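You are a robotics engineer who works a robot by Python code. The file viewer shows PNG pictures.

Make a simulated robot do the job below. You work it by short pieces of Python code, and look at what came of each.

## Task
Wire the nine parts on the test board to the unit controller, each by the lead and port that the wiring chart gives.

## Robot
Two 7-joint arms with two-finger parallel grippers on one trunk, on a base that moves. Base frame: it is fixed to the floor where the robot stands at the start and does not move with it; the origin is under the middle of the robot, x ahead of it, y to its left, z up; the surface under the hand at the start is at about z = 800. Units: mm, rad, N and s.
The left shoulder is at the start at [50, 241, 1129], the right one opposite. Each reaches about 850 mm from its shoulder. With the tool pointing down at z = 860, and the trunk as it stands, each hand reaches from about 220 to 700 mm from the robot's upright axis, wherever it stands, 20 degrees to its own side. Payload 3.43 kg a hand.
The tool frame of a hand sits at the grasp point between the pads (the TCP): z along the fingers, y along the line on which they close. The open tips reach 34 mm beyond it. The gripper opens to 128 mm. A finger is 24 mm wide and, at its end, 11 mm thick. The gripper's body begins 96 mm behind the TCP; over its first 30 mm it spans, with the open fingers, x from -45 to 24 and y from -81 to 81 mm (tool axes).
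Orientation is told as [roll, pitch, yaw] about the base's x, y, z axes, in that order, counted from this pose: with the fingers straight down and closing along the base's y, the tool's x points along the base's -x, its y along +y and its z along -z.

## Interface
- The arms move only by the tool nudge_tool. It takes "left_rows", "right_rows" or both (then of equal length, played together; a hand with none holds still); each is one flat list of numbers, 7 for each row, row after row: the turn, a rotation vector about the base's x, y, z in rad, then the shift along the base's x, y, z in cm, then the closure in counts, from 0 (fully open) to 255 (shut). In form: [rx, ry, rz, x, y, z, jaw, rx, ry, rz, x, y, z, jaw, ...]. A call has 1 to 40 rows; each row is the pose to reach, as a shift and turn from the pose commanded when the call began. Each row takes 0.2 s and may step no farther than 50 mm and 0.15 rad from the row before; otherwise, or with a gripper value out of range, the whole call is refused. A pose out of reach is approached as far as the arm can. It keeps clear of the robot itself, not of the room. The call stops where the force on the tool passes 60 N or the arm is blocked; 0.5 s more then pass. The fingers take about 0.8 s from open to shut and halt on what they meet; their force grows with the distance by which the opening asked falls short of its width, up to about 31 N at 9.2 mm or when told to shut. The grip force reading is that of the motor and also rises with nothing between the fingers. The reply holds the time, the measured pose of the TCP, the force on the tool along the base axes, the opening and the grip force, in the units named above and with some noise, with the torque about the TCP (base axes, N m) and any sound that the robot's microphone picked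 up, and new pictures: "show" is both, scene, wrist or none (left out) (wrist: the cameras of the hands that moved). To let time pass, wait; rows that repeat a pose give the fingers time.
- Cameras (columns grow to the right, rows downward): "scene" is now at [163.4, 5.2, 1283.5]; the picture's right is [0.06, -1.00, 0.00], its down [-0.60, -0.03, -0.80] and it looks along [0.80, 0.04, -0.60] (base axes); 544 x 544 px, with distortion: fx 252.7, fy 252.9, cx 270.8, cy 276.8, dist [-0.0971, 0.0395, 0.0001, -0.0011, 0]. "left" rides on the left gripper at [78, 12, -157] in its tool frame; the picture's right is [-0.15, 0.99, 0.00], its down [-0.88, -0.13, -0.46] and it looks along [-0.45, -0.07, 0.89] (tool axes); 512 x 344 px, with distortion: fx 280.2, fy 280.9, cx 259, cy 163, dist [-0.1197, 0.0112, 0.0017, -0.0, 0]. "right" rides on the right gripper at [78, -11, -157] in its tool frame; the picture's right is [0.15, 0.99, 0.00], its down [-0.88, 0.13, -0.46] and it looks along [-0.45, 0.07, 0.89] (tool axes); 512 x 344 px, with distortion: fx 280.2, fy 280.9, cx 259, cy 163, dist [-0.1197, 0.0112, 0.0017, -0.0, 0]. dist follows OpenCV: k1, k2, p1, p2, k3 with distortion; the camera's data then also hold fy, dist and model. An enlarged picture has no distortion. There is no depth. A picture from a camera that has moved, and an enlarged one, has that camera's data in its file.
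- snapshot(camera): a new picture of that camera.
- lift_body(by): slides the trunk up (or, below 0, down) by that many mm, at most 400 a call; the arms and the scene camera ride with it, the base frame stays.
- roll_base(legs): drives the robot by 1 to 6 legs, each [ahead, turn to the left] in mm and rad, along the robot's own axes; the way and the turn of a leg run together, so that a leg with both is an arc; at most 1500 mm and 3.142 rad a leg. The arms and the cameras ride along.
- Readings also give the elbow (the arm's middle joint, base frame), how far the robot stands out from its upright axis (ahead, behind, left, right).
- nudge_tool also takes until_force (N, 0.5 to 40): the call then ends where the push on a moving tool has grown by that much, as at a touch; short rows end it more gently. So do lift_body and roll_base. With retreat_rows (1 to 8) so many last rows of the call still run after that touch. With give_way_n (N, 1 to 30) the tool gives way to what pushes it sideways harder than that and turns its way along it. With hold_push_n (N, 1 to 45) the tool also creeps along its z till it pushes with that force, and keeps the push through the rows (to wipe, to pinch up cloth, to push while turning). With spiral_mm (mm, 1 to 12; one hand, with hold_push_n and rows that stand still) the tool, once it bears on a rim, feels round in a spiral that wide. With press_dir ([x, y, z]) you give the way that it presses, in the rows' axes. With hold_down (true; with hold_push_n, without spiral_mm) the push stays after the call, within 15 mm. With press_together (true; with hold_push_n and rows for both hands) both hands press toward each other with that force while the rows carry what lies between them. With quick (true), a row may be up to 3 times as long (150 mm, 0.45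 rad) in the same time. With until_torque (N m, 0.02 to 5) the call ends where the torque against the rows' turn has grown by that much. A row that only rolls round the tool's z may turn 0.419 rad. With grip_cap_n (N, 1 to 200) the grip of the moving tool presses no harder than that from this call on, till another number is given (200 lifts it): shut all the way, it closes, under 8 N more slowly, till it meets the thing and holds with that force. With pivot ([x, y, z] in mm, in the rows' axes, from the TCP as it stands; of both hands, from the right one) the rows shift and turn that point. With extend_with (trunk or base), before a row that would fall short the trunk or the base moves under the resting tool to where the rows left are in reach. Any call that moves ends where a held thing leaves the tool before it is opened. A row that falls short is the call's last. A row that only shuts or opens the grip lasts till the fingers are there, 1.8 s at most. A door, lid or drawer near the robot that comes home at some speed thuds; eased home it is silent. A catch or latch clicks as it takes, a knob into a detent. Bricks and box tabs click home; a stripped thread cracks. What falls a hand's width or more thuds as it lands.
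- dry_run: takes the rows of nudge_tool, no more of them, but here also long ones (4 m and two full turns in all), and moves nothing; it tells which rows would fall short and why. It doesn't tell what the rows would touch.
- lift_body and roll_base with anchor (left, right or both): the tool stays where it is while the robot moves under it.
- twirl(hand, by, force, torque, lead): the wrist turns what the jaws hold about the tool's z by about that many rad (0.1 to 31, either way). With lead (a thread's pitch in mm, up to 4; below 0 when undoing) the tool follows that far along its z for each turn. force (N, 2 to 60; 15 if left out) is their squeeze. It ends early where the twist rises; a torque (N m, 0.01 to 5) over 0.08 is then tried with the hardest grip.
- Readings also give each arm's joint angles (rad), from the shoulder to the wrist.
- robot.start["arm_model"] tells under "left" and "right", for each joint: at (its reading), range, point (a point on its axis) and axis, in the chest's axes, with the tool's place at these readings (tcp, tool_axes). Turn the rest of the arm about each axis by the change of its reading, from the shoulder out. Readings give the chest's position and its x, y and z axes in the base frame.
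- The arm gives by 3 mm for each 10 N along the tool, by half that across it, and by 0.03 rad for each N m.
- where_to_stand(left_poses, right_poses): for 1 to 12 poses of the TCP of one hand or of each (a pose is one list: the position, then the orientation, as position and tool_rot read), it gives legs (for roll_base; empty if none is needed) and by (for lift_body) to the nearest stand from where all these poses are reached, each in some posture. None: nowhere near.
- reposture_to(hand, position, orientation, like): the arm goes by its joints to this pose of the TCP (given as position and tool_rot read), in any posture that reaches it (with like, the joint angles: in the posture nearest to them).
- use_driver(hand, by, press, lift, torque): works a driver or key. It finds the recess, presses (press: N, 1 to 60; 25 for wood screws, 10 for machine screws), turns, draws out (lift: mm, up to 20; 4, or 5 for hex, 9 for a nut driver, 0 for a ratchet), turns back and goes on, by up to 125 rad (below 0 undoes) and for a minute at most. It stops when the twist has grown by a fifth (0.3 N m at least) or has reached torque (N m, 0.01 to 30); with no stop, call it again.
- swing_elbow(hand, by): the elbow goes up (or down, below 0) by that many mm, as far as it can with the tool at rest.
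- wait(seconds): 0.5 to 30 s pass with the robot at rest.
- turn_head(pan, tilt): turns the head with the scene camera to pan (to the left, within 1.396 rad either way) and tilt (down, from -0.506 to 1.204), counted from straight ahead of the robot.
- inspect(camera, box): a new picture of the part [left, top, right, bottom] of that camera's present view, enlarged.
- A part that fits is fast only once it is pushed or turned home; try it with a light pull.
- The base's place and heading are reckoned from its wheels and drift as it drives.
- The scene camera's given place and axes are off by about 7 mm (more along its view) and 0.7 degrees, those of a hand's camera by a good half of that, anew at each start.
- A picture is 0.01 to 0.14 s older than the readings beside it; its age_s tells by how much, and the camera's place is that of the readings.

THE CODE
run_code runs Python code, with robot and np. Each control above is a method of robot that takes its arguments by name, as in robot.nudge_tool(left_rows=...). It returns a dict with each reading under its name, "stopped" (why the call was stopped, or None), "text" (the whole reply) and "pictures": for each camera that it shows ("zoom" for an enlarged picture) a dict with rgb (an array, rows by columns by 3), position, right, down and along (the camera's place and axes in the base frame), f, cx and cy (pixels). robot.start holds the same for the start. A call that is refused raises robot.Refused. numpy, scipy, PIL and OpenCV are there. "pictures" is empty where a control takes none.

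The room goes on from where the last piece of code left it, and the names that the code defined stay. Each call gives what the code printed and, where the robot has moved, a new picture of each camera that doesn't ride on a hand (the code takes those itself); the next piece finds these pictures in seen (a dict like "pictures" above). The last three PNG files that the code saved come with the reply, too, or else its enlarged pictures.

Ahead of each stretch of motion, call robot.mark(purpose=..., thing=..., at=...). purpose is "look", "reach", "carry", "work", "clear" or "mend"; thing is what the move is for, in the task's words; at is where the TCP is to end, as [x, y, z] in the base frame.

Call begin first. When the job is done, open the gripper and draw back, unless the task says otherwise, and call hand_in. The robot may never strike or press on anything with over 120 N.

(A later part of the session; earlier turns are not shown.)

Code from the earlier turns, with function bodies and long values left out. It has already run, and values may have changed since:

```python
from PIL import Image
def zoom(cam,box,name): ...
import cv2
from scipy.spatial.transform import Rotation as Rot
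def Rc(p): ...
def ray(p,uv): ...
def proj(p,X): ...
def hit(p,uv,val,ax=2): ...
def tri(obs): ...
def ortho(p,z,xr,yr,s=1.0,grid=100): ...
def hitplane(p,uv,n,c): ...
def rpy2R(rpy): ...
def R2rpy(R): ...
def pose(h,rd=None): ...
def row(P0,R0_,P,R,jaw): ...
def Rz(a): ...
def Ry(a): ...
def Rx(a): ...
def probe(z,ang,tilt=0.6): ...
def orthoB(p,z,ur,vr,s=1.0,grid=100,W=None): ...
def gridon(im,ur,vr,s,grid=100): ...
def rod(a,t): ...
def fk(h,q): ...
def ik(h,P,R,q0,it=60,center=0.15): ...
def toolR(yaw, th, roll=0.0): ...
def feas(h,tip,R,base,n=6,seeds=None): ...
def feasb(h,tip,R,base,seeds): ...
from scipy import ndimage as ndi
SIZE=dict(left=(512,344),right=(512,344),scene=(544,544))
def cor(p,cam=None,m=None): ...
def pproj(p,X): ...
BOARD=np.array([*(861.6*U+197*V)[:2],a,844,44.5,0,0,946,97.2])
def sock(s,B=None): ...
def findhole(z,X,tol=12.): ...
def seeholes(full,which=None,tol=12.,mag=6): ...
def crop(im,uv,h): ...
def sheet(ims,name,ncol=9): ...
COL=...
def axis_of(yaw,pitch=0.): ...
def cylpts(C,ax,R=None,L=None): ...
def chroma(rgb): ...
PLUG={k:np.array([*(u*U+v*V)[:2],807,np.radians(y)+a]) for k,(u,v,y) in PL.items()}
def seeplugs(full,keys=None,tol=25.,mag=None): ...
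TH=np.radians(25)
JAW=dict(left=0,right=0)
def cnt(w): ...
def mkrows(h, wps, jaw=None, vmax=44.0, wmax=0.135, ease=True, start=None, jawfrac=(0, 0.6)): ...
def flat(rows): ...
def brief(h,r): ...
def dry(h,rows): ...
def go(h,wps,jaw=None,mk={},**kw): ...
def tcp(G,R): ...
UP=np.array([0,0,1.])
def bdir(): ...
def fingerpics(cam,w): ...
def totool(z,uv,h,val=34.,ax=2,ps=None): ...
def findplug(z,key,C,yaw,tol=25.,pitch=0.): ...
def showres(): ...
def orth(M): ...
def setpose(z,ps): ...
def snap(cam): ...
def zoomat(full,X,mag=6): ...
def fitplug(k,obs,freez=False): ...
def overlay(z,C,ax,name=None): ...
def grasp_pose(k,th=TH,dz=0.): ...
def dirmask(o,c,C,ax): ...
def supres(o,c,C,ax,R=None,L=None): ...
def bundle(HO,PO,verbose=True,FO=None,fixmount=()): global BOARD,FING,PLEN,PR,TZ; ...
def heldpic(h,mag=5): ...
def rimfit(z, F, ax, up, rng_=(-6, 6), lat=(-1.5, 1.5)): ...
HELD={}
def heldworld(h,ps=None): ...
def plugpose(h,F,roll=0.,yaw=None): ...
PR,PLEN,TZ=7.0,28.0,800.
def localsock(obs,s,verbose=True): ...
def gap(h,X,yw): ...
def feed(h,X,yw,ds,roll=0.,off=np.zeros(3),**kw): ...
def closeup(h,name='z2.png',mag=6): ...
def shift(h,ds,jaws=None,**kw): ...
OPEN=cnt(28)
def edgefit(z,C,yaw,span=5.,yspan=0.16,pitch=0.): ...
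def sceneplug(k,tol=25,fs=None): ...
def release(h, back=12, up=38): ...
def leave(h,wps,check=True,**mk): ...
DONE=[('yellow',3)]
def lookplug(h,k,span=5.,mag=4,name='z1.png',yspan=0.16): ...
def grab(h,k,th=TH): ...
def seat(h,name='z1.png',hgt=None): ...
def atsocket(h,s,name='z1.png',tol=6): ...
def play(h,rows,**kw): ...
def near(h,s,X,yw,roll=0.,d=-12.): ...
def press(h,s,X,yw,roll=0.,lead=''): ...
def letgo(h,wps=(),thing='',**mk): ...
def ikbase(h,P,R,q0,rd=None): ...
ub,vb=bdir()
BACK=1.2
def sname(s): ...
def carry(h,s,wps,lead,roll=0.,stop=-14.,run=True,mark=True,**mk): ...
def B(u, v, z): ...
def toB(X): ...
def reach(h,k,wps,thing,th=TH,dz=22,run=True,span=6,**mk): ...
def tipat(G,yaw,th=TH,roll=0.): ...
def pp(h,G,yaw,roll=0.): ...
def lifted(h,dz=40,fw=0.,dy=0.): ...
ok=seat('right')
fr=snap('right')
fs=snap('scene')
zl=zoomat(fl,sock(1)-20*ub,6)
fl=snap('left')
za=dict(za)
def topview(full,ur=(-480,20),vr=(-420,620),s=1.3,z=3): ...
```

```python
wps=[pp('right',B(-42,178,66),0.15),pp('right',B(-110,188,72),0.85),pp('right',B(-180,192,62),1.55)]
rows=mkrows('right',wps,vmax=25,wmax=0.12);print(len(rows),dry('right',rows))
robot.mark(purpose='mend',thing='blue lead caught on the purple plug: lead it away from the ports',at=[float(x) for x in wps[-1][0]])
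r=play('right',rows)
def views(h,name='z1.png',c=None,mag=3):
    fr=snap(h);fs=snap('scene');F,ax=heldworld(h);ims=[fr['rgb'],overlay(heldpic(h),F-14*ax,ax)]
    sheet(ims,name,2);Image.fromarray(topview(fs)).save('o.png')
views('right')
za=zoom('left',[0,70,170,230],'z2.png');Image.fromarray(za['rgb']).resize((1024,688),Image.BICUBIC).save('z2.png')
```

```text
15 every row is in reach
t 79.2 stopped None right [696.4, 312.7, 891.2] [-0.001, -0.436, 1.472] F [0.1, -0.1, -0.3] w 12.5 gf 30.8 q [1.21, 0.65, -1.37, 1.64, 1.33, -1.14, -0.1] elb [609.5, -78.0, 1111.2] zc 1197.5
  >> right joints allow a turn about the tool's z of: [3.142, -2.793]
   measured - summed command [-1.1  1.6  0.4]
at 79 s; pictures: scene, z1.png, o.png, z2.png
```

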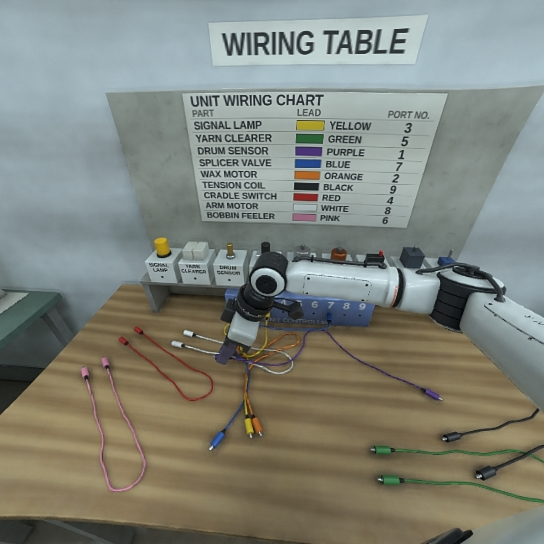

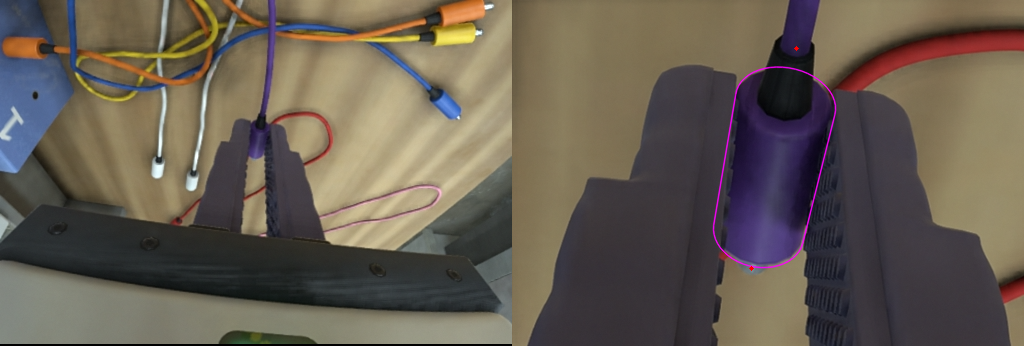

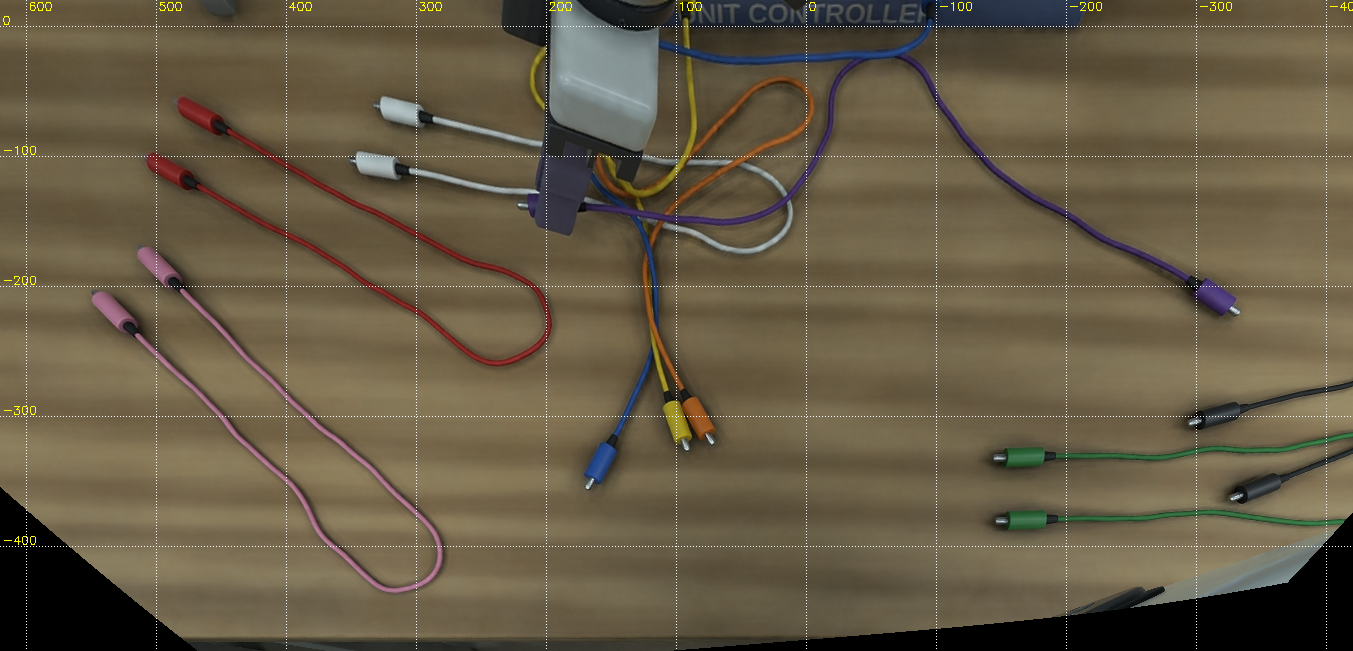

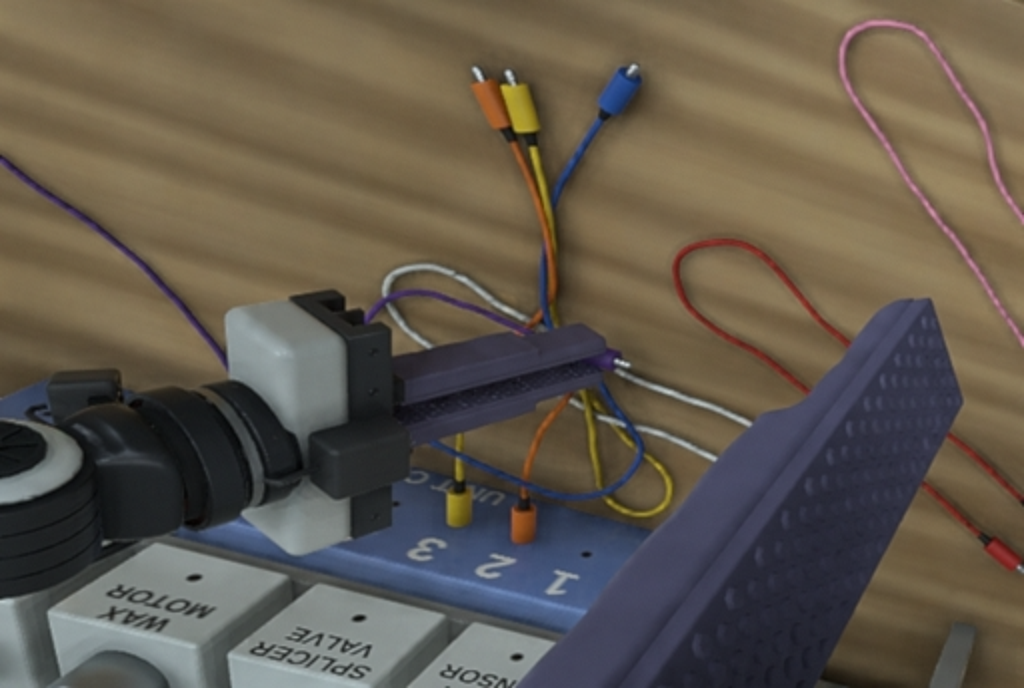

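```python
def tiles(full,n=4):
    W,H=SIZE[full['cam']];T={}
    for i in range(n):
        for j in range(n):
            zz=dict(robot.inspect(camera=full['cam'],box=[max(0,i*W//n-12),max(0,j*H//n-9),min(W,(i+1)*W//n+12),min(H,(j+1)*H//n+9)])['pictures']['zoom'])
            T[i,j]=zz
    full['T']=T;full['n']=n;full['cor']=cor(full);return full
def colclass(rgb):
    hsv=cv2.cvtColor(np.ascontiguousarray(rgb),cv2.COLOR_RGB2HSV_FULL).astype(float);h=hsv[...,0]*360/256;s=hsv[...,1]/255;v=hsv[...,2]/255
    out=np.zeros(h.shape,np.uint8)
    out[(h>46)&(h<66)&(s>0.58)]=ord('y');out[(h>14)&(h<36)&(s>0.64)]=ord('o');out[((h<10)|(h>350))&(s>0.6)]=ord('r')
    out[(h>205)&(h<232)&(s>0.58)]=ord('b');out[(h>255)&(h<290)&(s>0.42)]=ord('p');out[(h>105)&(h<160)&(s>0.38)]=ord('g')
    out[(h>315)&(h<355)&(s>0.2)&(s<0.55)&(v>0.35)]=ord('n');out[(s<0.1)&(v>0.5)]=ord('w')
    return out
def classat(full,P):
    c=full['cor'];W,H=SIZE[full['cam']];n=full['n'];uv=proj(c,P);out=np.full(len(P),255,np.uint8)
    d=(P-c['position'])@Rc(c);ok=(d[:,2]>20)&(np.hypot(d[:,0],d[:,1])<1.6*d[:,2])
    for (i,j),zz in full['T'].items():
        m=ok&(uv[:,0]>=i*W/n)&(uv[:,0]<(i+1)*W/n)&(uv[:,1]>=j*H/n)&(uv[:,1]<(j+1)*H/n)
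        if not m.any(): continue
        if 'cl' not in zz: zz['cl']=colclass(zz['rgb'])
        q=dict(c);q['f'],q['cx'],q['cy']=zz['f'],zz['cx'],zz['cy'];w=pproj(q,P[m]).round().astype(int)
        out[m]=zz['cl'][np.clip(w[:,1],0,zz['cl'].shape[0]-1),np.clip(w[:,0],0,zz['cl'].shape[1]-1)]
    return out
def carve(fulls,ur=(-260,-8),vr=(-250,320),hr=(0,150),st=2.,name='c.png',cols='ybopgrnw'):
    ub,vb=bdir();us=np.arange(*ur,st);vs=np.arange(*vr,st);hs_=np.arange(*hr,st)
    G=np.stack(np.meshgrid(us,vs,hs_,indexing='ij'),-1).reshape(-1,3);P=B(0,0,0)+G[:,:1]*ub+G[:,1:2]*vb+G[:,2:]*UP
    cl=classat(fulls[0],P);keep=np.isin(cl,[ord(c) for c in cols]);G,P,cl=G[keep],P[keep],cl[keep]
    votes=sum((classat(f,P)==cl).astype(int) for f in fulls[1:]);m=votes>=1;G,cl=G[m],cl[m]
    s=2;Wd=int((vr[1]-vr[0])*s);top=np.full((int((ur[1]-ur[0])*s),Wd,3),70,np.uint8);fro=np.full((int((hr[1]-hr[0])*s),Wd,3),50,np.uint8)
    top=gridon(top,ur,vr,s,50);fro=gridon(fro,hr,vr,s,50)
    for g,c in sorted(zip(G.tolist(),cl),key=lambda t:t[0][2]):
        col=COL[chr(c)];x=int((vr[1]-g[1])*s);cv2.circle(top,(x,int((ur[1]-g[0])*s)),2,col,-1);cv2.circle(fro,(x,int((hr[1]-g[2])*s)),2,col,-1)
    Image.fromarray(np.vstack([fro,top])).save(name);return G,cl
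fs=tiles(snap('scene'));fl=tiles(snap('left'));fr=tiles(snap('right'))
G,cl=carve([fl,fr],name='c.png');m=(cl==ord('b'))&(G[:,0]>-120)
for v in range(100,210,15):
    mm=m&(abs(G[:,1]-v)<4);print(v,G[mm][:,[0,2]].mean(0) if mm.any() else None,G[mm][:,[0,2]].std(0) if mm.any() else None)
G,cl=carve([fs,fl,fr],name='c2.png')
```

```text
100 [-68.3  57.1] [3.7 4.1]
115 [-71.8  64. ] [18.3 18.4]
130 [-62.6  57.9] [11.8 12.3]
145 [-49.3  46.1] [7.  7.6]
160 [-35.9  25.5] [ 8.4 12.1]
175 [-61.   20.1] [27.7  4.6]
190 [-75.8  10.6] [7.7 1.9]
205 None None
at 79 s; pictures: c.png, c2.png
```

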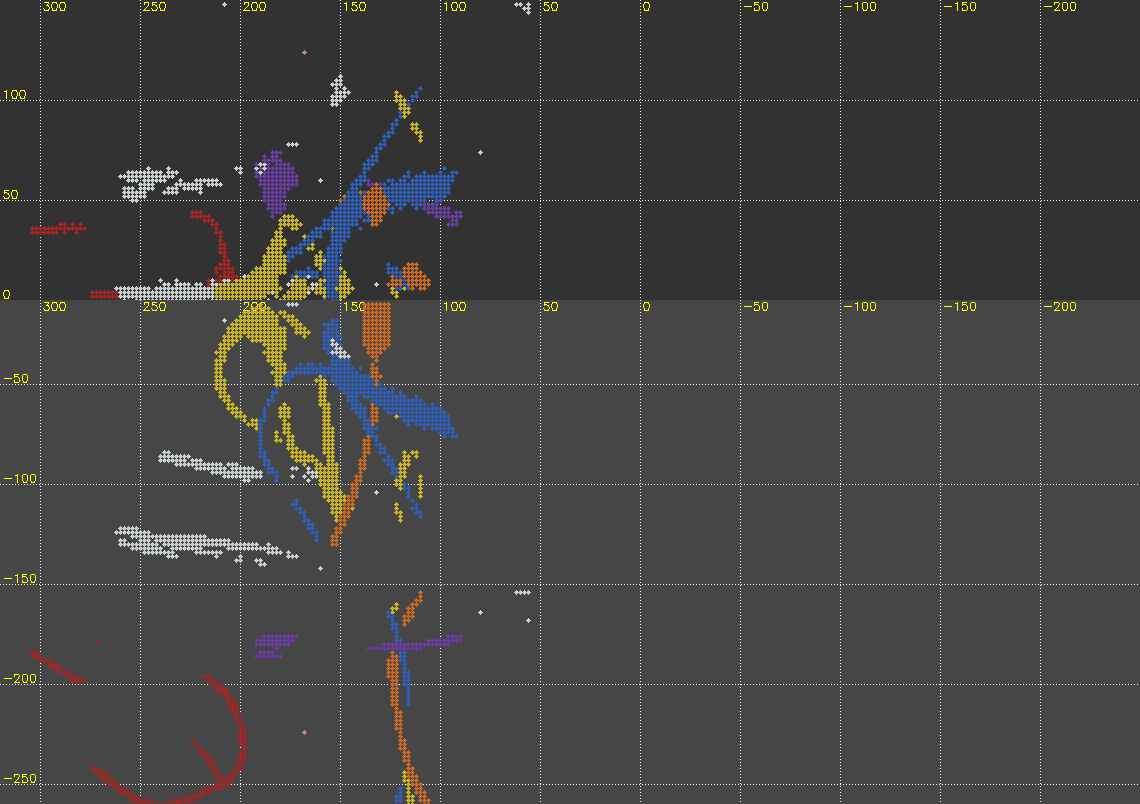

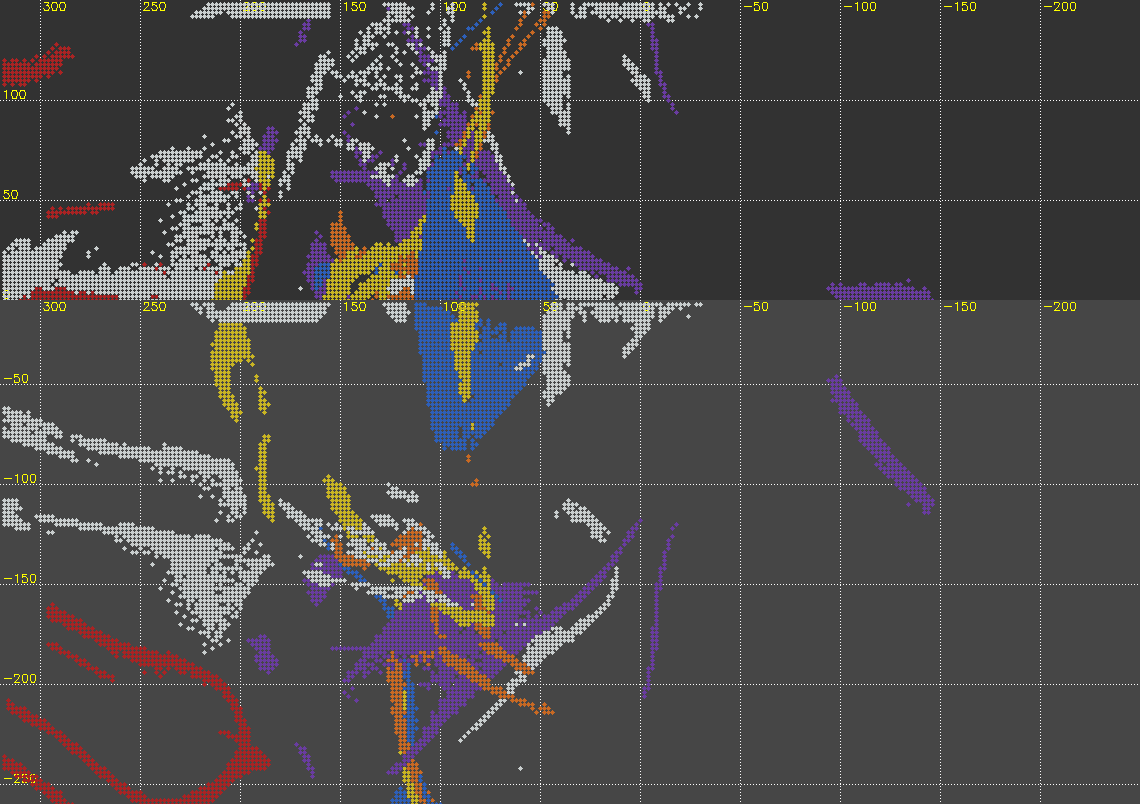

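```python
def carry(h,s,wps,lead,roll=0.,stop=-14.,run=True,mark=True,appr=((-40,52),(-26,26),(-19,10),(-15.5,2)),**mk):
    ub,vb=bdir();X=sock(s);P0,Rn=pose(h)
    rows=mkrows(h,list(wps)+[plugpose(h,X+appr[0][0]*ub+appr[0][1]*UP,roll)],**mk)
    rows+=[row(P0,Rn,*plugpose(h,X+d*ub+z_*UP,roll),JAW[h]) for d,z_ in list(appr[1:])+[(stop,0),(stop,0)]]
    t=dry(h,rows);print(len(rows),t)
    if 'would fall short' in t or not run: return None
    if mark: robot.mark(purpose='carry',thing='%s lead, plug to %s'%(lead,sname(s)),at=[float(x) for x in plugpose(h,X,roll)[0]])
    r=play(h,rows)
    return atsocket(h,s)
res=carry('right',1,[pp('right',B(-125,192,100),0.8)],'purple')
```

```text
18 every row is in reach
t 82.9 stopped None right [835.6, 311.9, 874.8] [-0.001, -0.436, -0.072] F [-0.3, -0.4, -0.6] w 12.5 gf 30.6 q [1.25, 0.23, -1.35, 1.03, 0.81, -1.4, 1.3] elb [607.7, 46.2, 1108.2] zc 1200.1
  >> right joints allow a turn about the tool's z of: [2.269, -4.363]
   measured - summed command [-0.7 -0.1 -0.1]
[(1, 1.1), (4, 1.4), (5, 1.3)]
socket shift u,v,z -0.04 -1.08 -0.38 yaw -0.0027  n=3 rms 0.24
front face rel. socket: along -13.39 side -0.53 up -0.03 | axis yaw 0.007 pitch 0.003
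slip of rim: along -0.2 side 0.00 score 0.46
at 83 s; pictures: scene, z1.png
```

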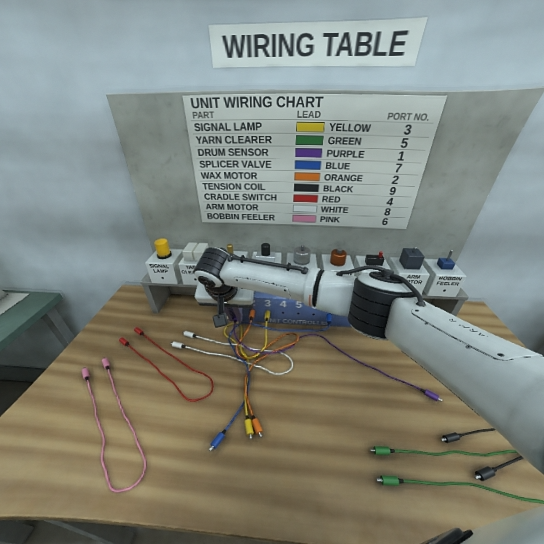

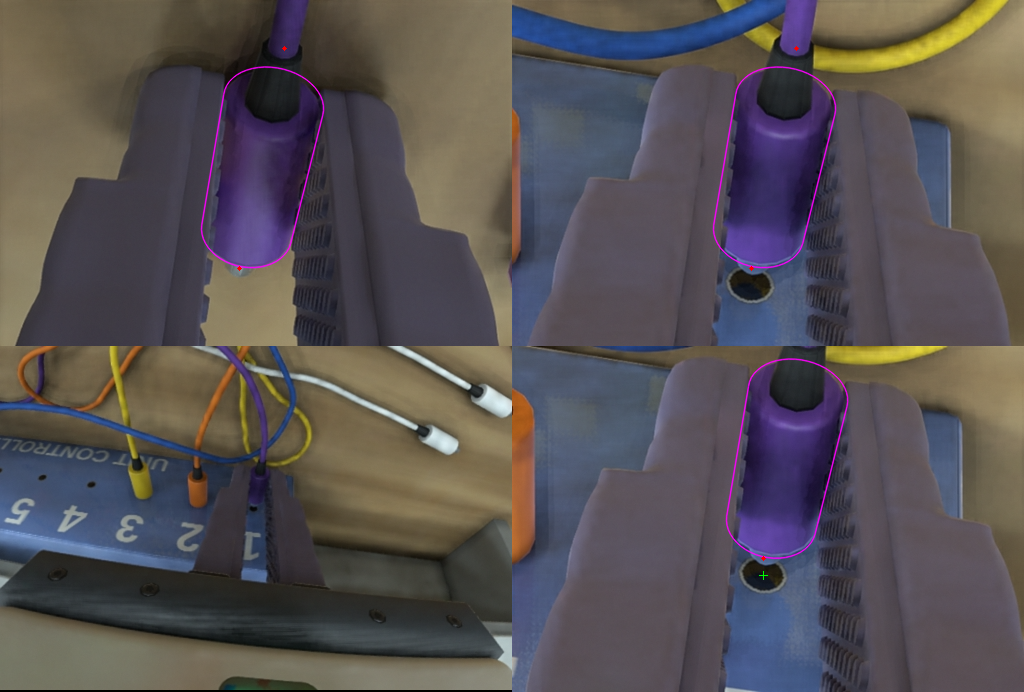

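```python
X,yw,obs,sl=res
ok=press('right',1,X,yw,lead='purple')
if ok:
    DONE.append(('purple',1))
    r=letgo('right',[tipat(B(-62,185,125),0.1)],'purple lead, plug in port 1')
    fs=snap('scene');sceneplug('wF',fs=fs);print(toB(PLUG['wF']),np.degrees(PLUG['wF'][3]-BOARD[2]))
    fr=snap('right');Image.fromarray(fr['rgb']).resize((1024,688),Image.BICUBIC).save('r.png')
    print(dry('right',[row(*pose('right'),*grasp_pose('wF',dz=d),OPEN) for d in (70,0)]))
```

```text
front face rel. socket: along -13.39 side -0.53 up -0.03 | axis yaw 0.007 pitch 0.003
t 85.8 stopped None right [849.0, 311.0, 876.5] [-0.001, -0.415, -0.084] F [-11.2, -2.7, 2.1] w 12.5 gf 31.4 q [1.26, 0.2, -1.33, 0.92, 0.84, -1.38, 1.24] elb [603.6, 59.6, 1113.6] zc 1201.2
  >> right joints allow a turn about the tool's z of: [2.269, -4.363]
  >> heard: snap
   measured - summed command [-6.3 -0.2  1.4]
front face rel. socket: along -0.58 side -0.72 up 1.05 | axis yaw -0.005 pitch -0.018
t 86.6 stopped None right [848.9, 310.2, 874.8] [0.007, -0.435, -0.083] F [3.8, 0.1, -1.8] w 12.5 gf 30.8 q [1.25, 0.21, -1.34, 0.96, 0.81, -1.38, 1.27] elb [606.8, 54.4, 1110.1] zc 1200.1
  >> right joints allow a turn about the tool's z of: [2.269, -4.363]
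   measured - summed command [ 1.8 -1.7 -0.3]
socket shift u,v,z -0.43 -1.72 -0.65 yaw 0.0031  n=2 rms 0.43
front face rel. socket: along 0.36 side -0.54 up 0.21 | axis yaw -0.007 pitch 0.002
pushed 11.0 N, pull 2.9 N (last 3.8), depth 0.36
6 every row is in reach
t 88.2 stopped None right [802.1, 324.3, 955.3] [-0.004, -0.434, 0.026] F [0.1, -0.8, 0.5] w 28.4 gf 0.1 q [1.36, 0.29, -1.33, 1.27, 0.9, -1.58, 1.31] elb [617.6, 36.8, 1141.8] zc 1198.8
  >> right joints allow a turn about the tool's z of: [2.269, -4.363]
   measured - summed command [ 0.8 -0.9 -0.8]
wF scene [819.4 447.5 807. ] 71.2 moved 2.7
[-69.6 308.3   7. ] 75.58072191749235
every row is in reach
at 88 s; pictures: scene, z2.png, r.png
```

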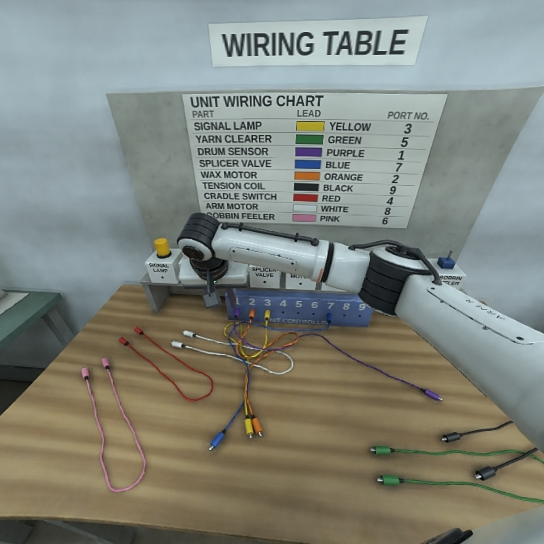

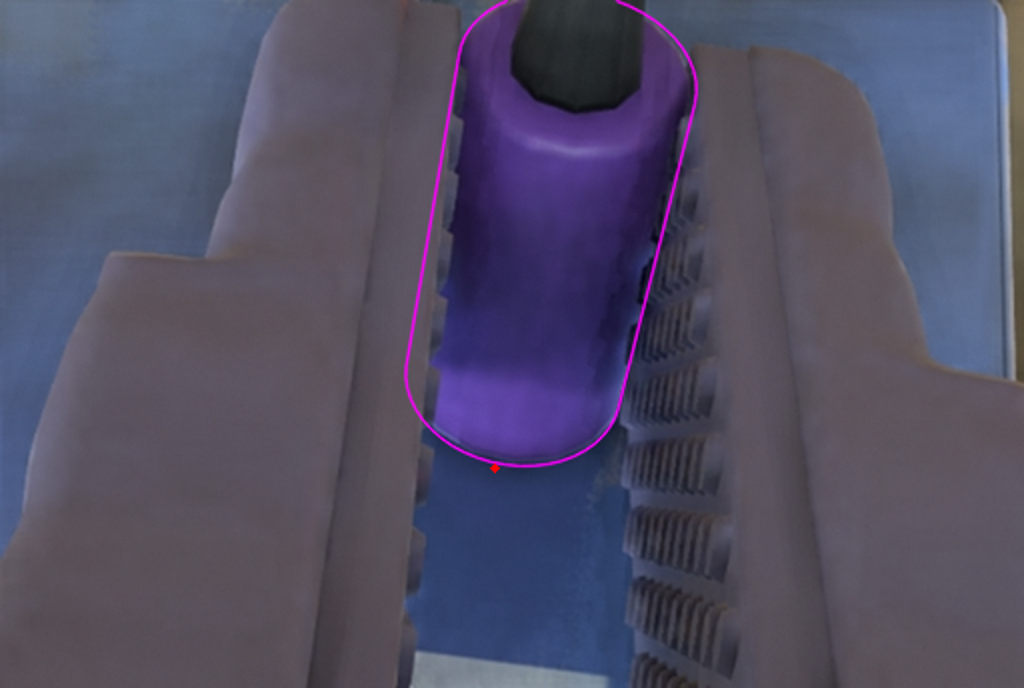

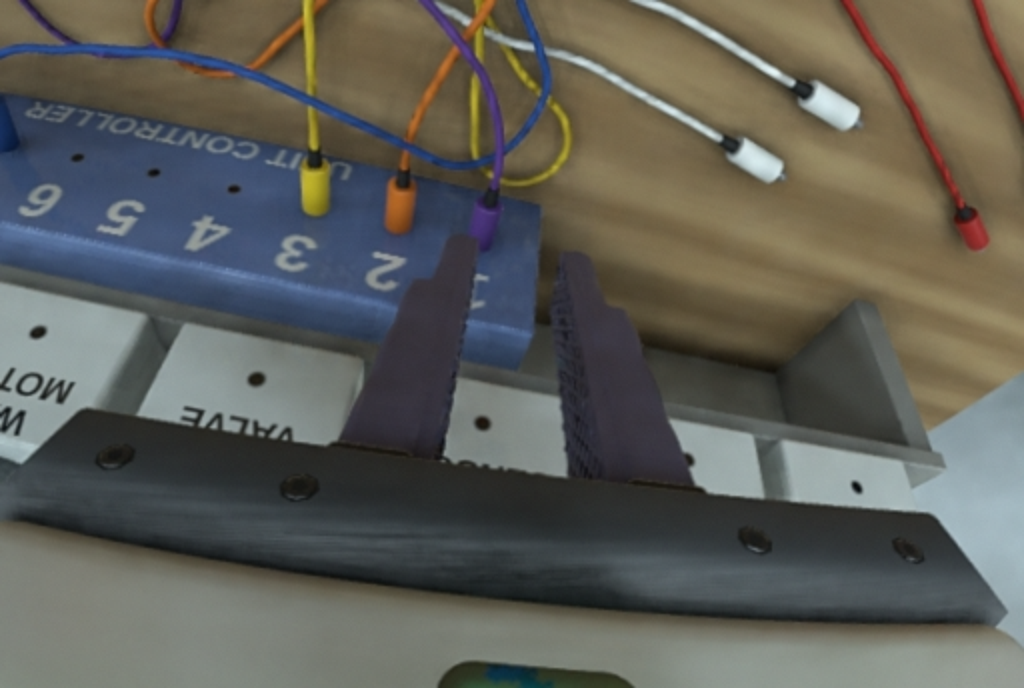

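```python
fr=snap('right');fs=snap('scene');cr=cor(fr)
print('rail corners',[totool(fr,np.array(uv)/2,'right',-96) for uv in [(80,410),(935,515)]])
# shelf's left front top corner and foot, from hand camera and scene camera
zs=zoomat(fs,B(-5,440,120),6);zr=zoomat(fr,B(-5,440,120),4);sheet([zs['rgb'],zr['rgb']],'z1.png')
for u_ in (0,-5,-10,-15):
    print(u_,[toB(hitplane(cr,np.array(uv)/2,bdir()[0],B(u_,0,0)@bdir()[0])) for uv in [(943,464),(862,300),(700,412)]])
print(toB(hit(cr,np.array((862,300))/2,TZ)))
```

```text
rail corners [array([ 21.4, -65.7, -96. ]), array([ 21.8,  65.2, -96. ])]
0 [array([ -0. , 448.4, 129.2]), array([ -0. , 432.4,  12.4]), array([ -0. , 293.3, 125.1])]
-5 [array([ -5. , 441.5, 132.4]), array([ -5. , 425.9,  18.5]), array([ -5. , 290.2, 128.5])]
-10 [array([-10. , 434.6, 135.7]), array([-10. , 419.4,  24.6]), array([-10. , 287. , 131.9])]
-15 [array([-15. , 427.7, 139. ]), array([-15. , 412.9,  30.6]), array([-15. , 283.8, 135.2])]
[ 10.3 445.8   0. ]
at 88 s; pictures: z1.png
```

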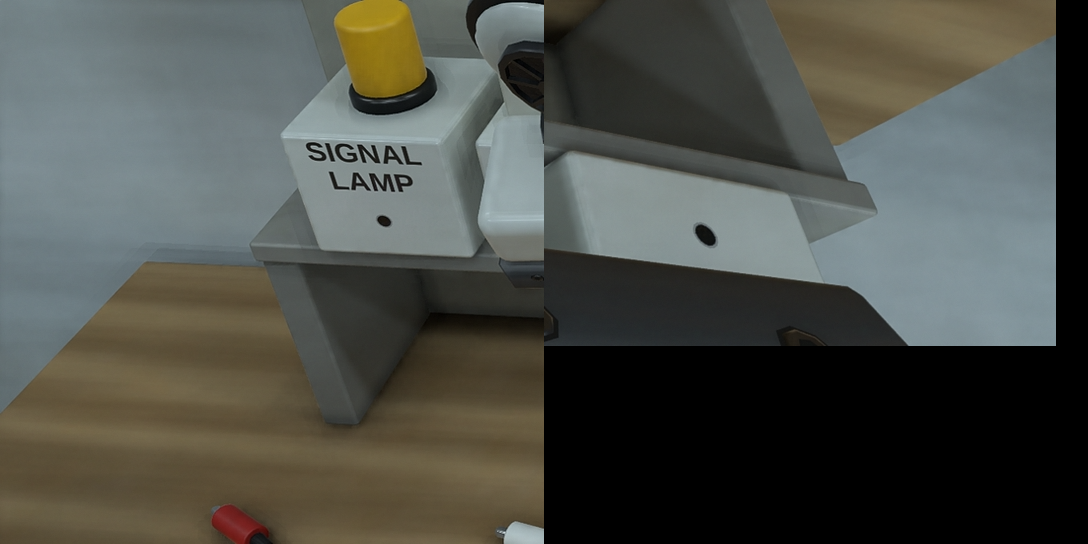

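```python
DYAW={}
def grasp_pose(k,th=TH,dz=0.):
    C=PLUG[k][:3];yaw=PLUG[k][3];R=toolR(DYAW.get(k,yaw),th);G=C-BACK*axis_of(yaw);G[2]=TZ+12.0*np.sin(th)+dz
    return tcp(G,R),R
HULL=np.array([[x,y,z] for x in (-26,26) for y in (-72,72) for z in (-96,-165)]+[[-47,y,z] for y in (-18,18) for z in (-90,-150)]+[[x,y,z] for x in (55,108) for y in (-36,36) for z in (-135,-195)]+[[x,y,z] for x in (-48,48) for y in (-48,48) for z in (-200,-285)],float)
def clearance(h,rows):
    P0,Rn=pose(h);worst=1e9
    for r_ in rows:
        P=P0+np.array(r_[3:6])*10;R=Rot.from_rotvec(r_[:3]).as_matrix()@Rn
        for X in P+HULL@R.T:
            u_,v_,z_=toB(X);lim=0 if z_<205 else (15 if z_<275 else 95)
            if abs(v_)<470: worst=min(worst,lim-u_)
    return round(worst,1)
_dry=dry
def dry(h,rows):
    c=clearance(h,rows);t=_dry(h,rows)+' | hand body to board %.0f mm'%c
    return t+(' would fall short (too near)' if c<8 else '')
DYAW['wF']=BOARD[2]+np.radians(62)
_=reach('right','wF',[tipat(B(-82,285,105),0.85)],'white lead, first plug',span=6)
```

```text
12 every row is in reach | hand body to board 21 mm
t 90.9 stopped None right [809.6, 434.2, 858.9] [-0.006, -0.431, 1.003] F [0.3, 0.0, 0.0] w 28.4 gf 0.0 q [1.24, 0.04, -1.28, 0.69, 1.13, -1.06, 0.04] elb [589.0, 107.7, 1104.6] zc 1198.8
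  >> right joints allow a turn about the tool's z of: [2.967, -2.967]
   measured - summed command [-0.9 -0.9  0.2]
wF moved along -2.1 side -0.8 yaw 0.021 score 1.67 [819.5 445.2 807. ] 72.4
at 91 s; pictures: scene, z1.png
```

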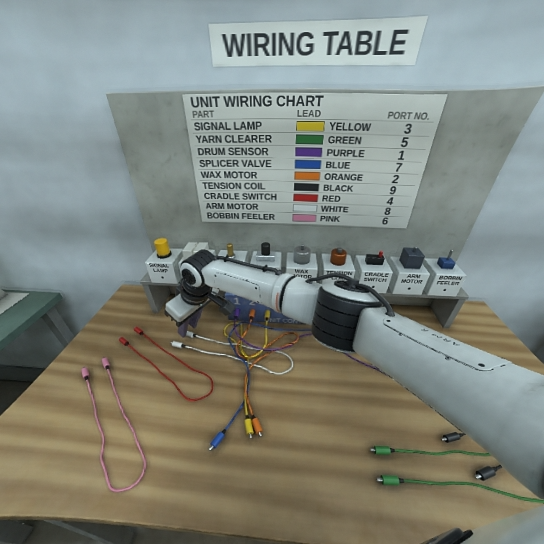

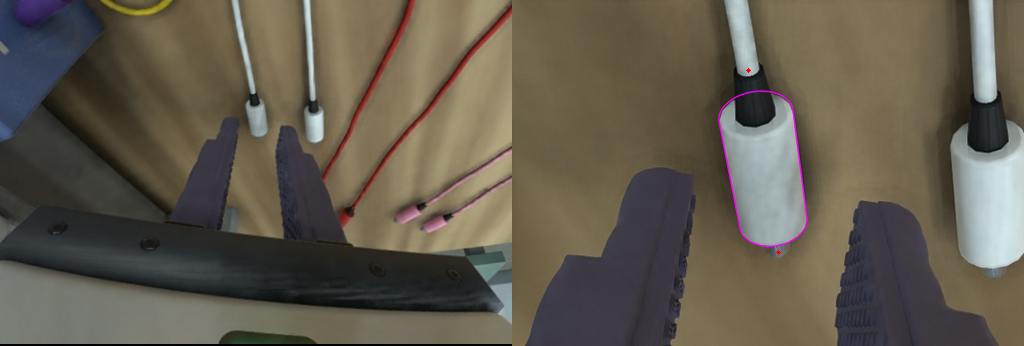

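```python
r=grab('right','wF');ok=seat('right');Image.fromarray(HELD['right']['im']).save('z1.png')
if ok:
    wps=[lifted('right',40,0,0),pp('right',B(-130,390,170),1.15),pp('right',B(-225,400,300),1.1)]
    rows=mkrows('right',wps,vmax=36);t=dry('right',rows);print(len(rows),t)
    if 'would fall short' not in t:
        robot.mark(purpose='carry',thing='white lead, plug to port 8',at=[float(x) for x in plugpose('right',sock(8))[0]])
        r=play('right',rows);views('right','z2.png')
```

```text
t 93.2 stopped None right [810.9, 433.3, 836.3] [0.001, -0.436, 1.009] F [-0.2, -0.3, -0.3] w 12.3 gf 31.4 q [1.21, 0.02, -1.27, 0.63, 1.13, -1.01, -0.01] elb [581.4, 109.5, 1096.2] zc 1198.8
  >> right joints allow a turn about the tool's z of: [3.142, -2.967]
   measured - summed command [-1.5  0.4  0.7]
front face 18.0 mm ahead of tip centre, lateral 0.00, score 1.10, axis 1.5 above tip centre (reading 1.5)
12 every row is in reach | hand body to board 21 mm
t 96.0 stopped None right [656.3, 522.0, 1128.4] [0.002, -0.439, 1.022] F [0.0, 0.6, -0.3] w 12.3 gf 31.3 q [1.68, -0.14, -1.19, 0.98, 1.25, -1.54, 0.47] elb [571.8, 157.7, 1236.7] zc 1196.7
  >> right joints allow a turn about the tool's z of: [2.618, -3.491]
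   measured - summed command [ 0.2 -0.6 -0.2]
at 98 s; pictures: scene, z1.png, z2.png, o.png
```

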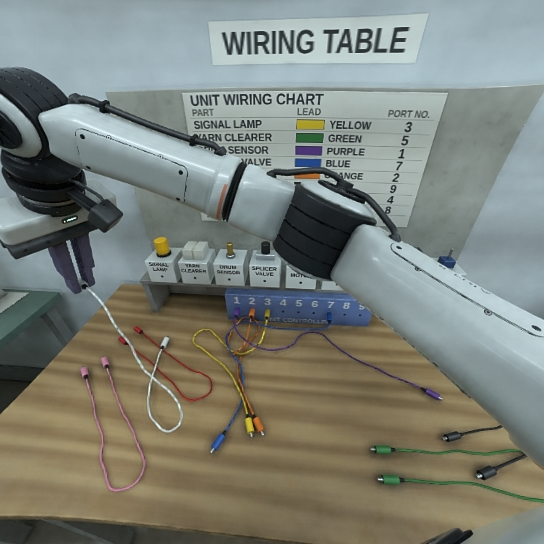

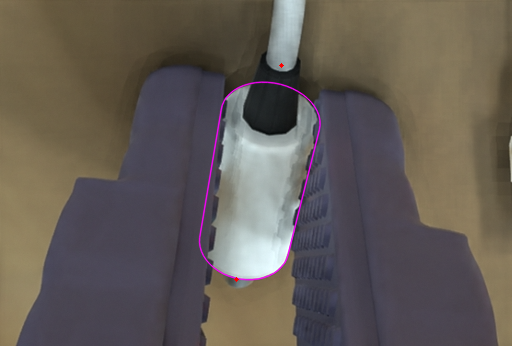

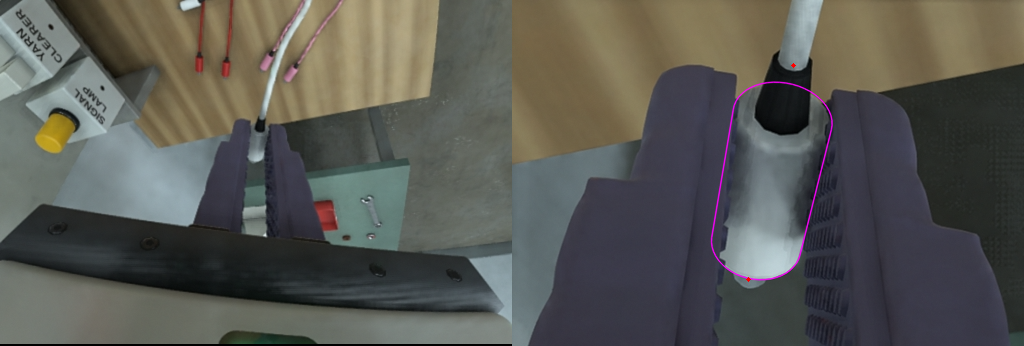

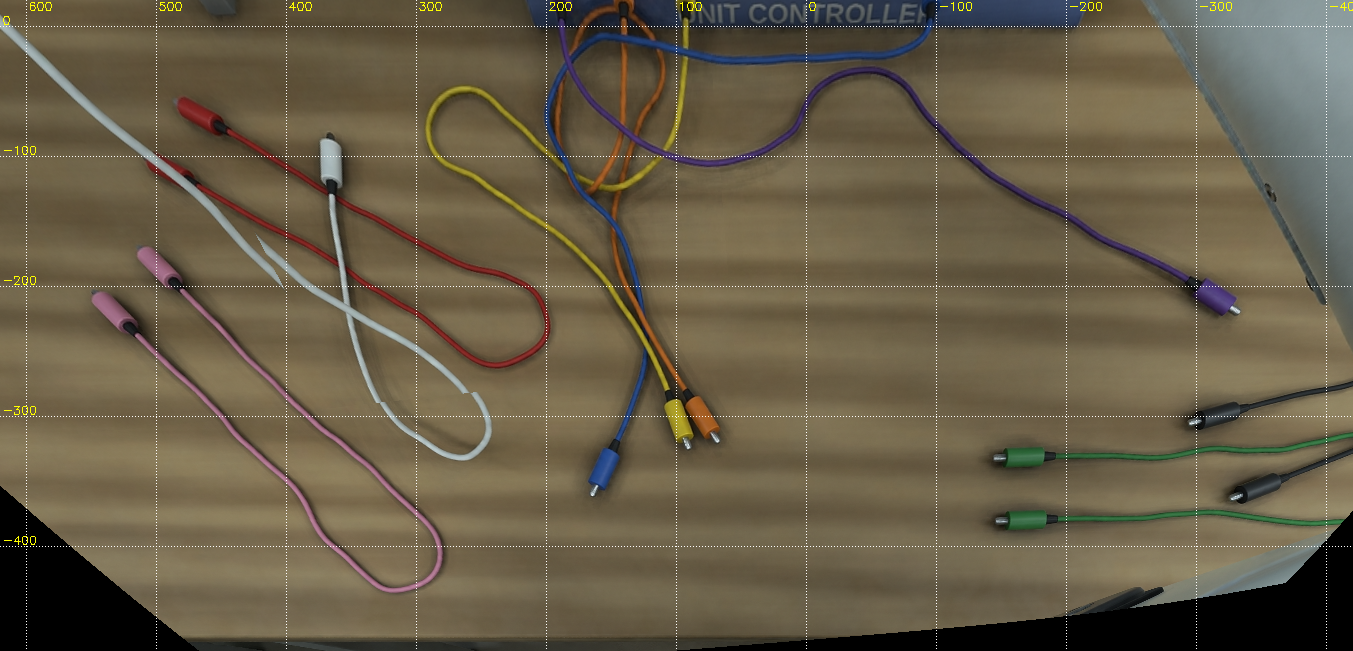

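```python
res=carry('right',8,[pp('right',B(-150,190,290),0.8),pp('right',B(-105,-30,215),0.3),pp('right',B(-62,-125,140),0.03)],'white',mark=False,vmax=40)
```

```text
22 every row is in reach | hand body to board 42 mm
t 102.8 stopped None right [808.7, 4.6, 874.9] [-0.002, -0.435, -0.075] F [0.4, 0.5, -1.1] w 12.3 gf 31.3 q [1.06, 1.19, -1.3, 1.82, 0.93, -1.24, 1.2] elb [541.7, -228.9, 1138.3] zc 1198.3
  >> right joints allow a turn about the tool's z of: [1.92, -4.363]
   measured - summed command [-0.1 -2.6 -0.3]
[(4, 2.4), (5, 2.6), (6, 2.7), (8, 2.9), (9, 3.1)]
socket shift u,v,z -0.45 -2.93 -0.05 yaw 0.0014  n=5 rms 0.33
front face rel. socket: along -13.69 side 0.91 up -0.09 | axis yaw -0.001 pitch -0.001
slip of rim: along 0.2 side 0.00 score 1.42
at 103 s; pictures: scene, z1.png
```

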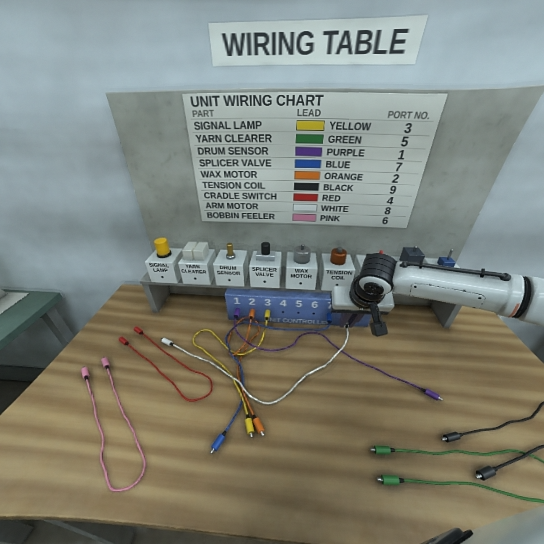

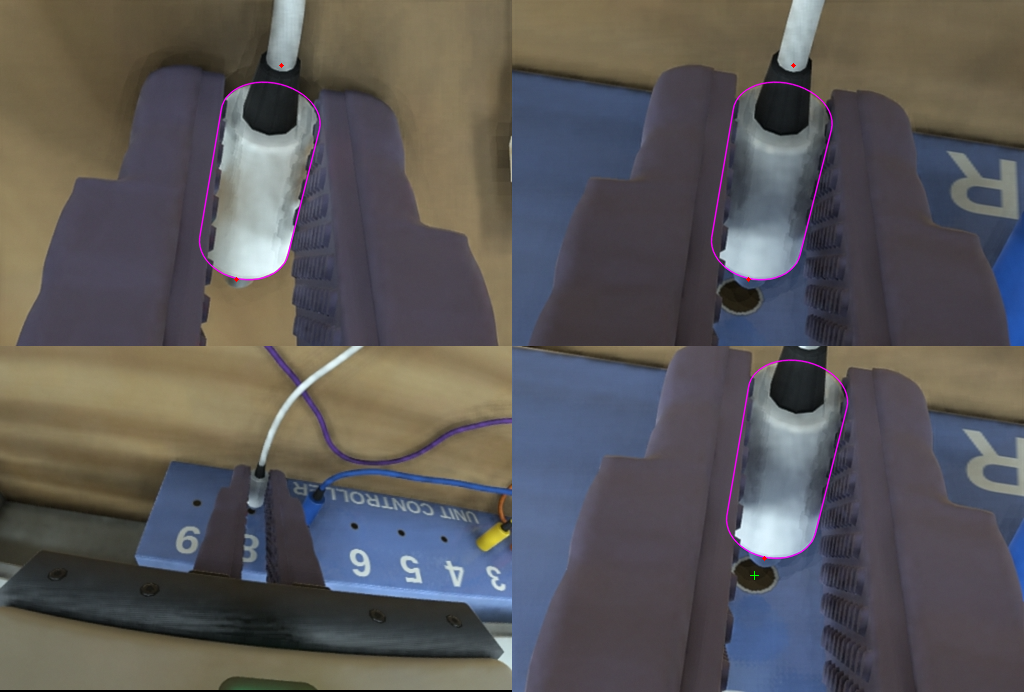

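```python
X,yw,obs,sl=res
ok=press('right',8,X,yw,lead='white')
def setplug(k,u,v,yaw): PLUG[k]=np.r_[B(u,v,PR),BOARD[2]+np.radians(yaw)]
def refind(k,u,v,yaw,name=None,fs=None):
    setplug(k,u,v,yaw);fs=fs or snap('scene');z=zoomat(fs,PLUG[k][:3],6)
    C2,y2,x,sc=edgefit(z,PLUG[k][:3],PLUG[k][3],8,0.32);PLUG[k]=np.r_[C2,y2]
    print(k,toB(C2),round(np.degrees(y2-BOARD[2]),1),'score %.2f'%sc);im=overlay(z,C2,axis_of(y2))
    return crop(im,pproj(cor(z),C2)[0],130)
if ok:
    DONE.append(('white',8))
    r=letgo('right',[tipat(B(-66,-150,125),-0.15)],'white lead, plug in port 8')
    sheet([refind('pN',-208,-315,-125)],'z1.png')
    _=reach('right','pN',[tipat(B(-170,-265,115),-1.3)],'purple lead, second plug',run=False)
```

```text
front face rel. socket: along -13.69 side 0.91 up -0.09 | axis yaw -0.001 pitch -0.001
t 105.7 stopped None right [823.4, 4.5, 874.9] [-0.005, -0.422, -0.075] F [-8.5, -0.7, 0.3] w 12.3 gf 31.1 q [1.08, 1.16, -1.29, 1.74, 0.96, -1.24, 1.14] elb [544.7, -225.3, 1137.6] zc 1197.9
  >> right joints allow a turn about the tool's z of: [1.92, -4.189]
  >> heard: snap
   measured - summed command [-4.4 -0.3 -0.4]
front face rel. socket: along 0.59 side 1.79 up -0.50 | axis yaw -0.002 pitch -0.014
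t 106.5 stopped None right [823.0, 4.4, 874.5] [0.002, -0.436, -0.083] F [3.7, -1.3, -4.1] w 12.3 gf 31.4 q [1.07, 1.17, -1.29, 1.76, 0.94, -1.23, 1.17] elb [544.0, -226.2, 1136.2] zc 1197.3
  >> right joints allow a turn about the tool's z of: [1.92, -4.189]
   measured - summed command [ 2.1 -0.9 -0.8]
socket shift u,v,z -0.94 -1.31 -0.23 yaw 0.0005  n=4 rms 0.10
front face rel. socket: along 1.09 side 0.06 up -0.28 | axis yaw -0.006 pitch 0.000
pushed 8.4 N, pull 3.9 N (last 3.8), depth 1.09
6 every row is in reach | hand body to board 26 mm
t 108.2 stopped None right [770.6, -6.6, 956.2] [0.004, -0.439, -0.226] F [-0.8, 0.3, -0.2] w 28.2 gf 0.0 q [1.16, 1.28, -1.19, 2.02, 1.03, -1.51, 1.36] elb [526.8, -248.1, 1163.1] zc 1197.3
  >> right joints allow a turn about the tool's z of: [1.571, -4.363]
   measured - summed command [-1.3 -0.9 -0.4]
pN [-210.5 -310.9    7. ] -122.9 score 1.77
19 every row is in reach | hand body to board 74 mm
at 108 s; pictures: scene, z2.png, z1.png
```

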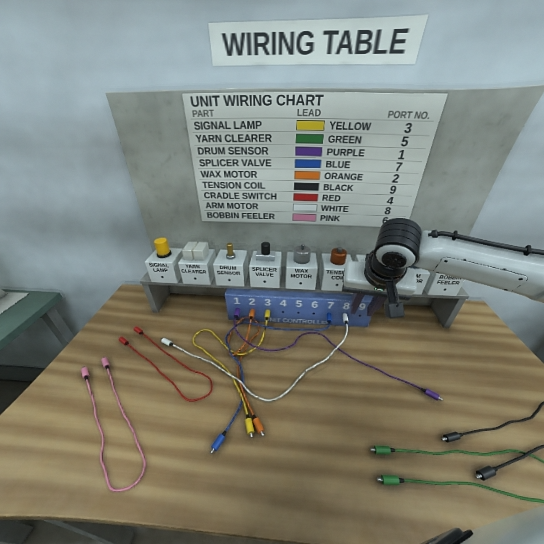

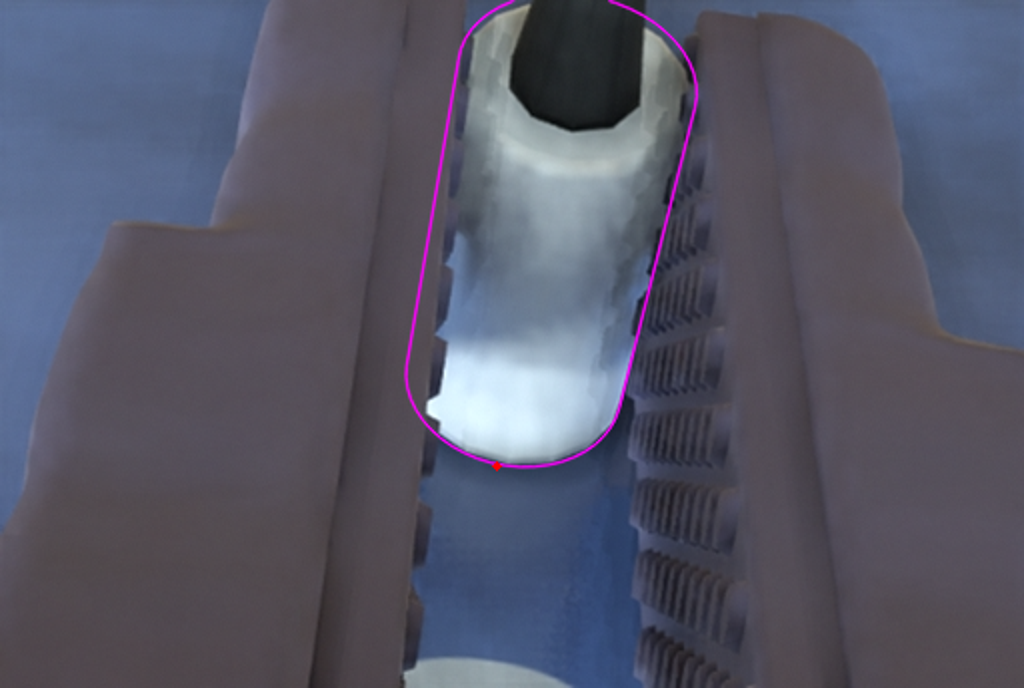

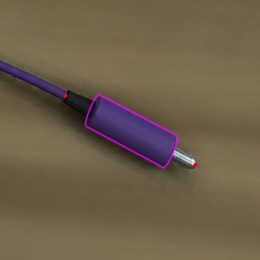

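```python
_=reach('right','pN',[tipat(B(-170,-265,115),-1.3)],'purple lead, second plug')
```

```text
19 every row is in reach | hand body to board 74 mm
t 112.8 stopped None right [642.9, -145.6, 858.9] [-0.009, -0.432, -2.213] F [-0.1, 0.1, -0.7] w 28.2 gf 0.0 q [0.29, 1.24, -0.46, 1.82, 1.17, -1.93, 3.0] elb [480.4, -265.6, 1100.9] zc 1198.7
  >> right joints allow a turn about the tool's z of: [0.0, -5.934]
   measured - summed command [0.4 0.4 0.6]
pN moved along -0.3 side -1.4 yaw -0.006 score 1.81 [ 630.8 -158.2  807. ] -127.7
at 113 s; pictures: scene, z1.png
```

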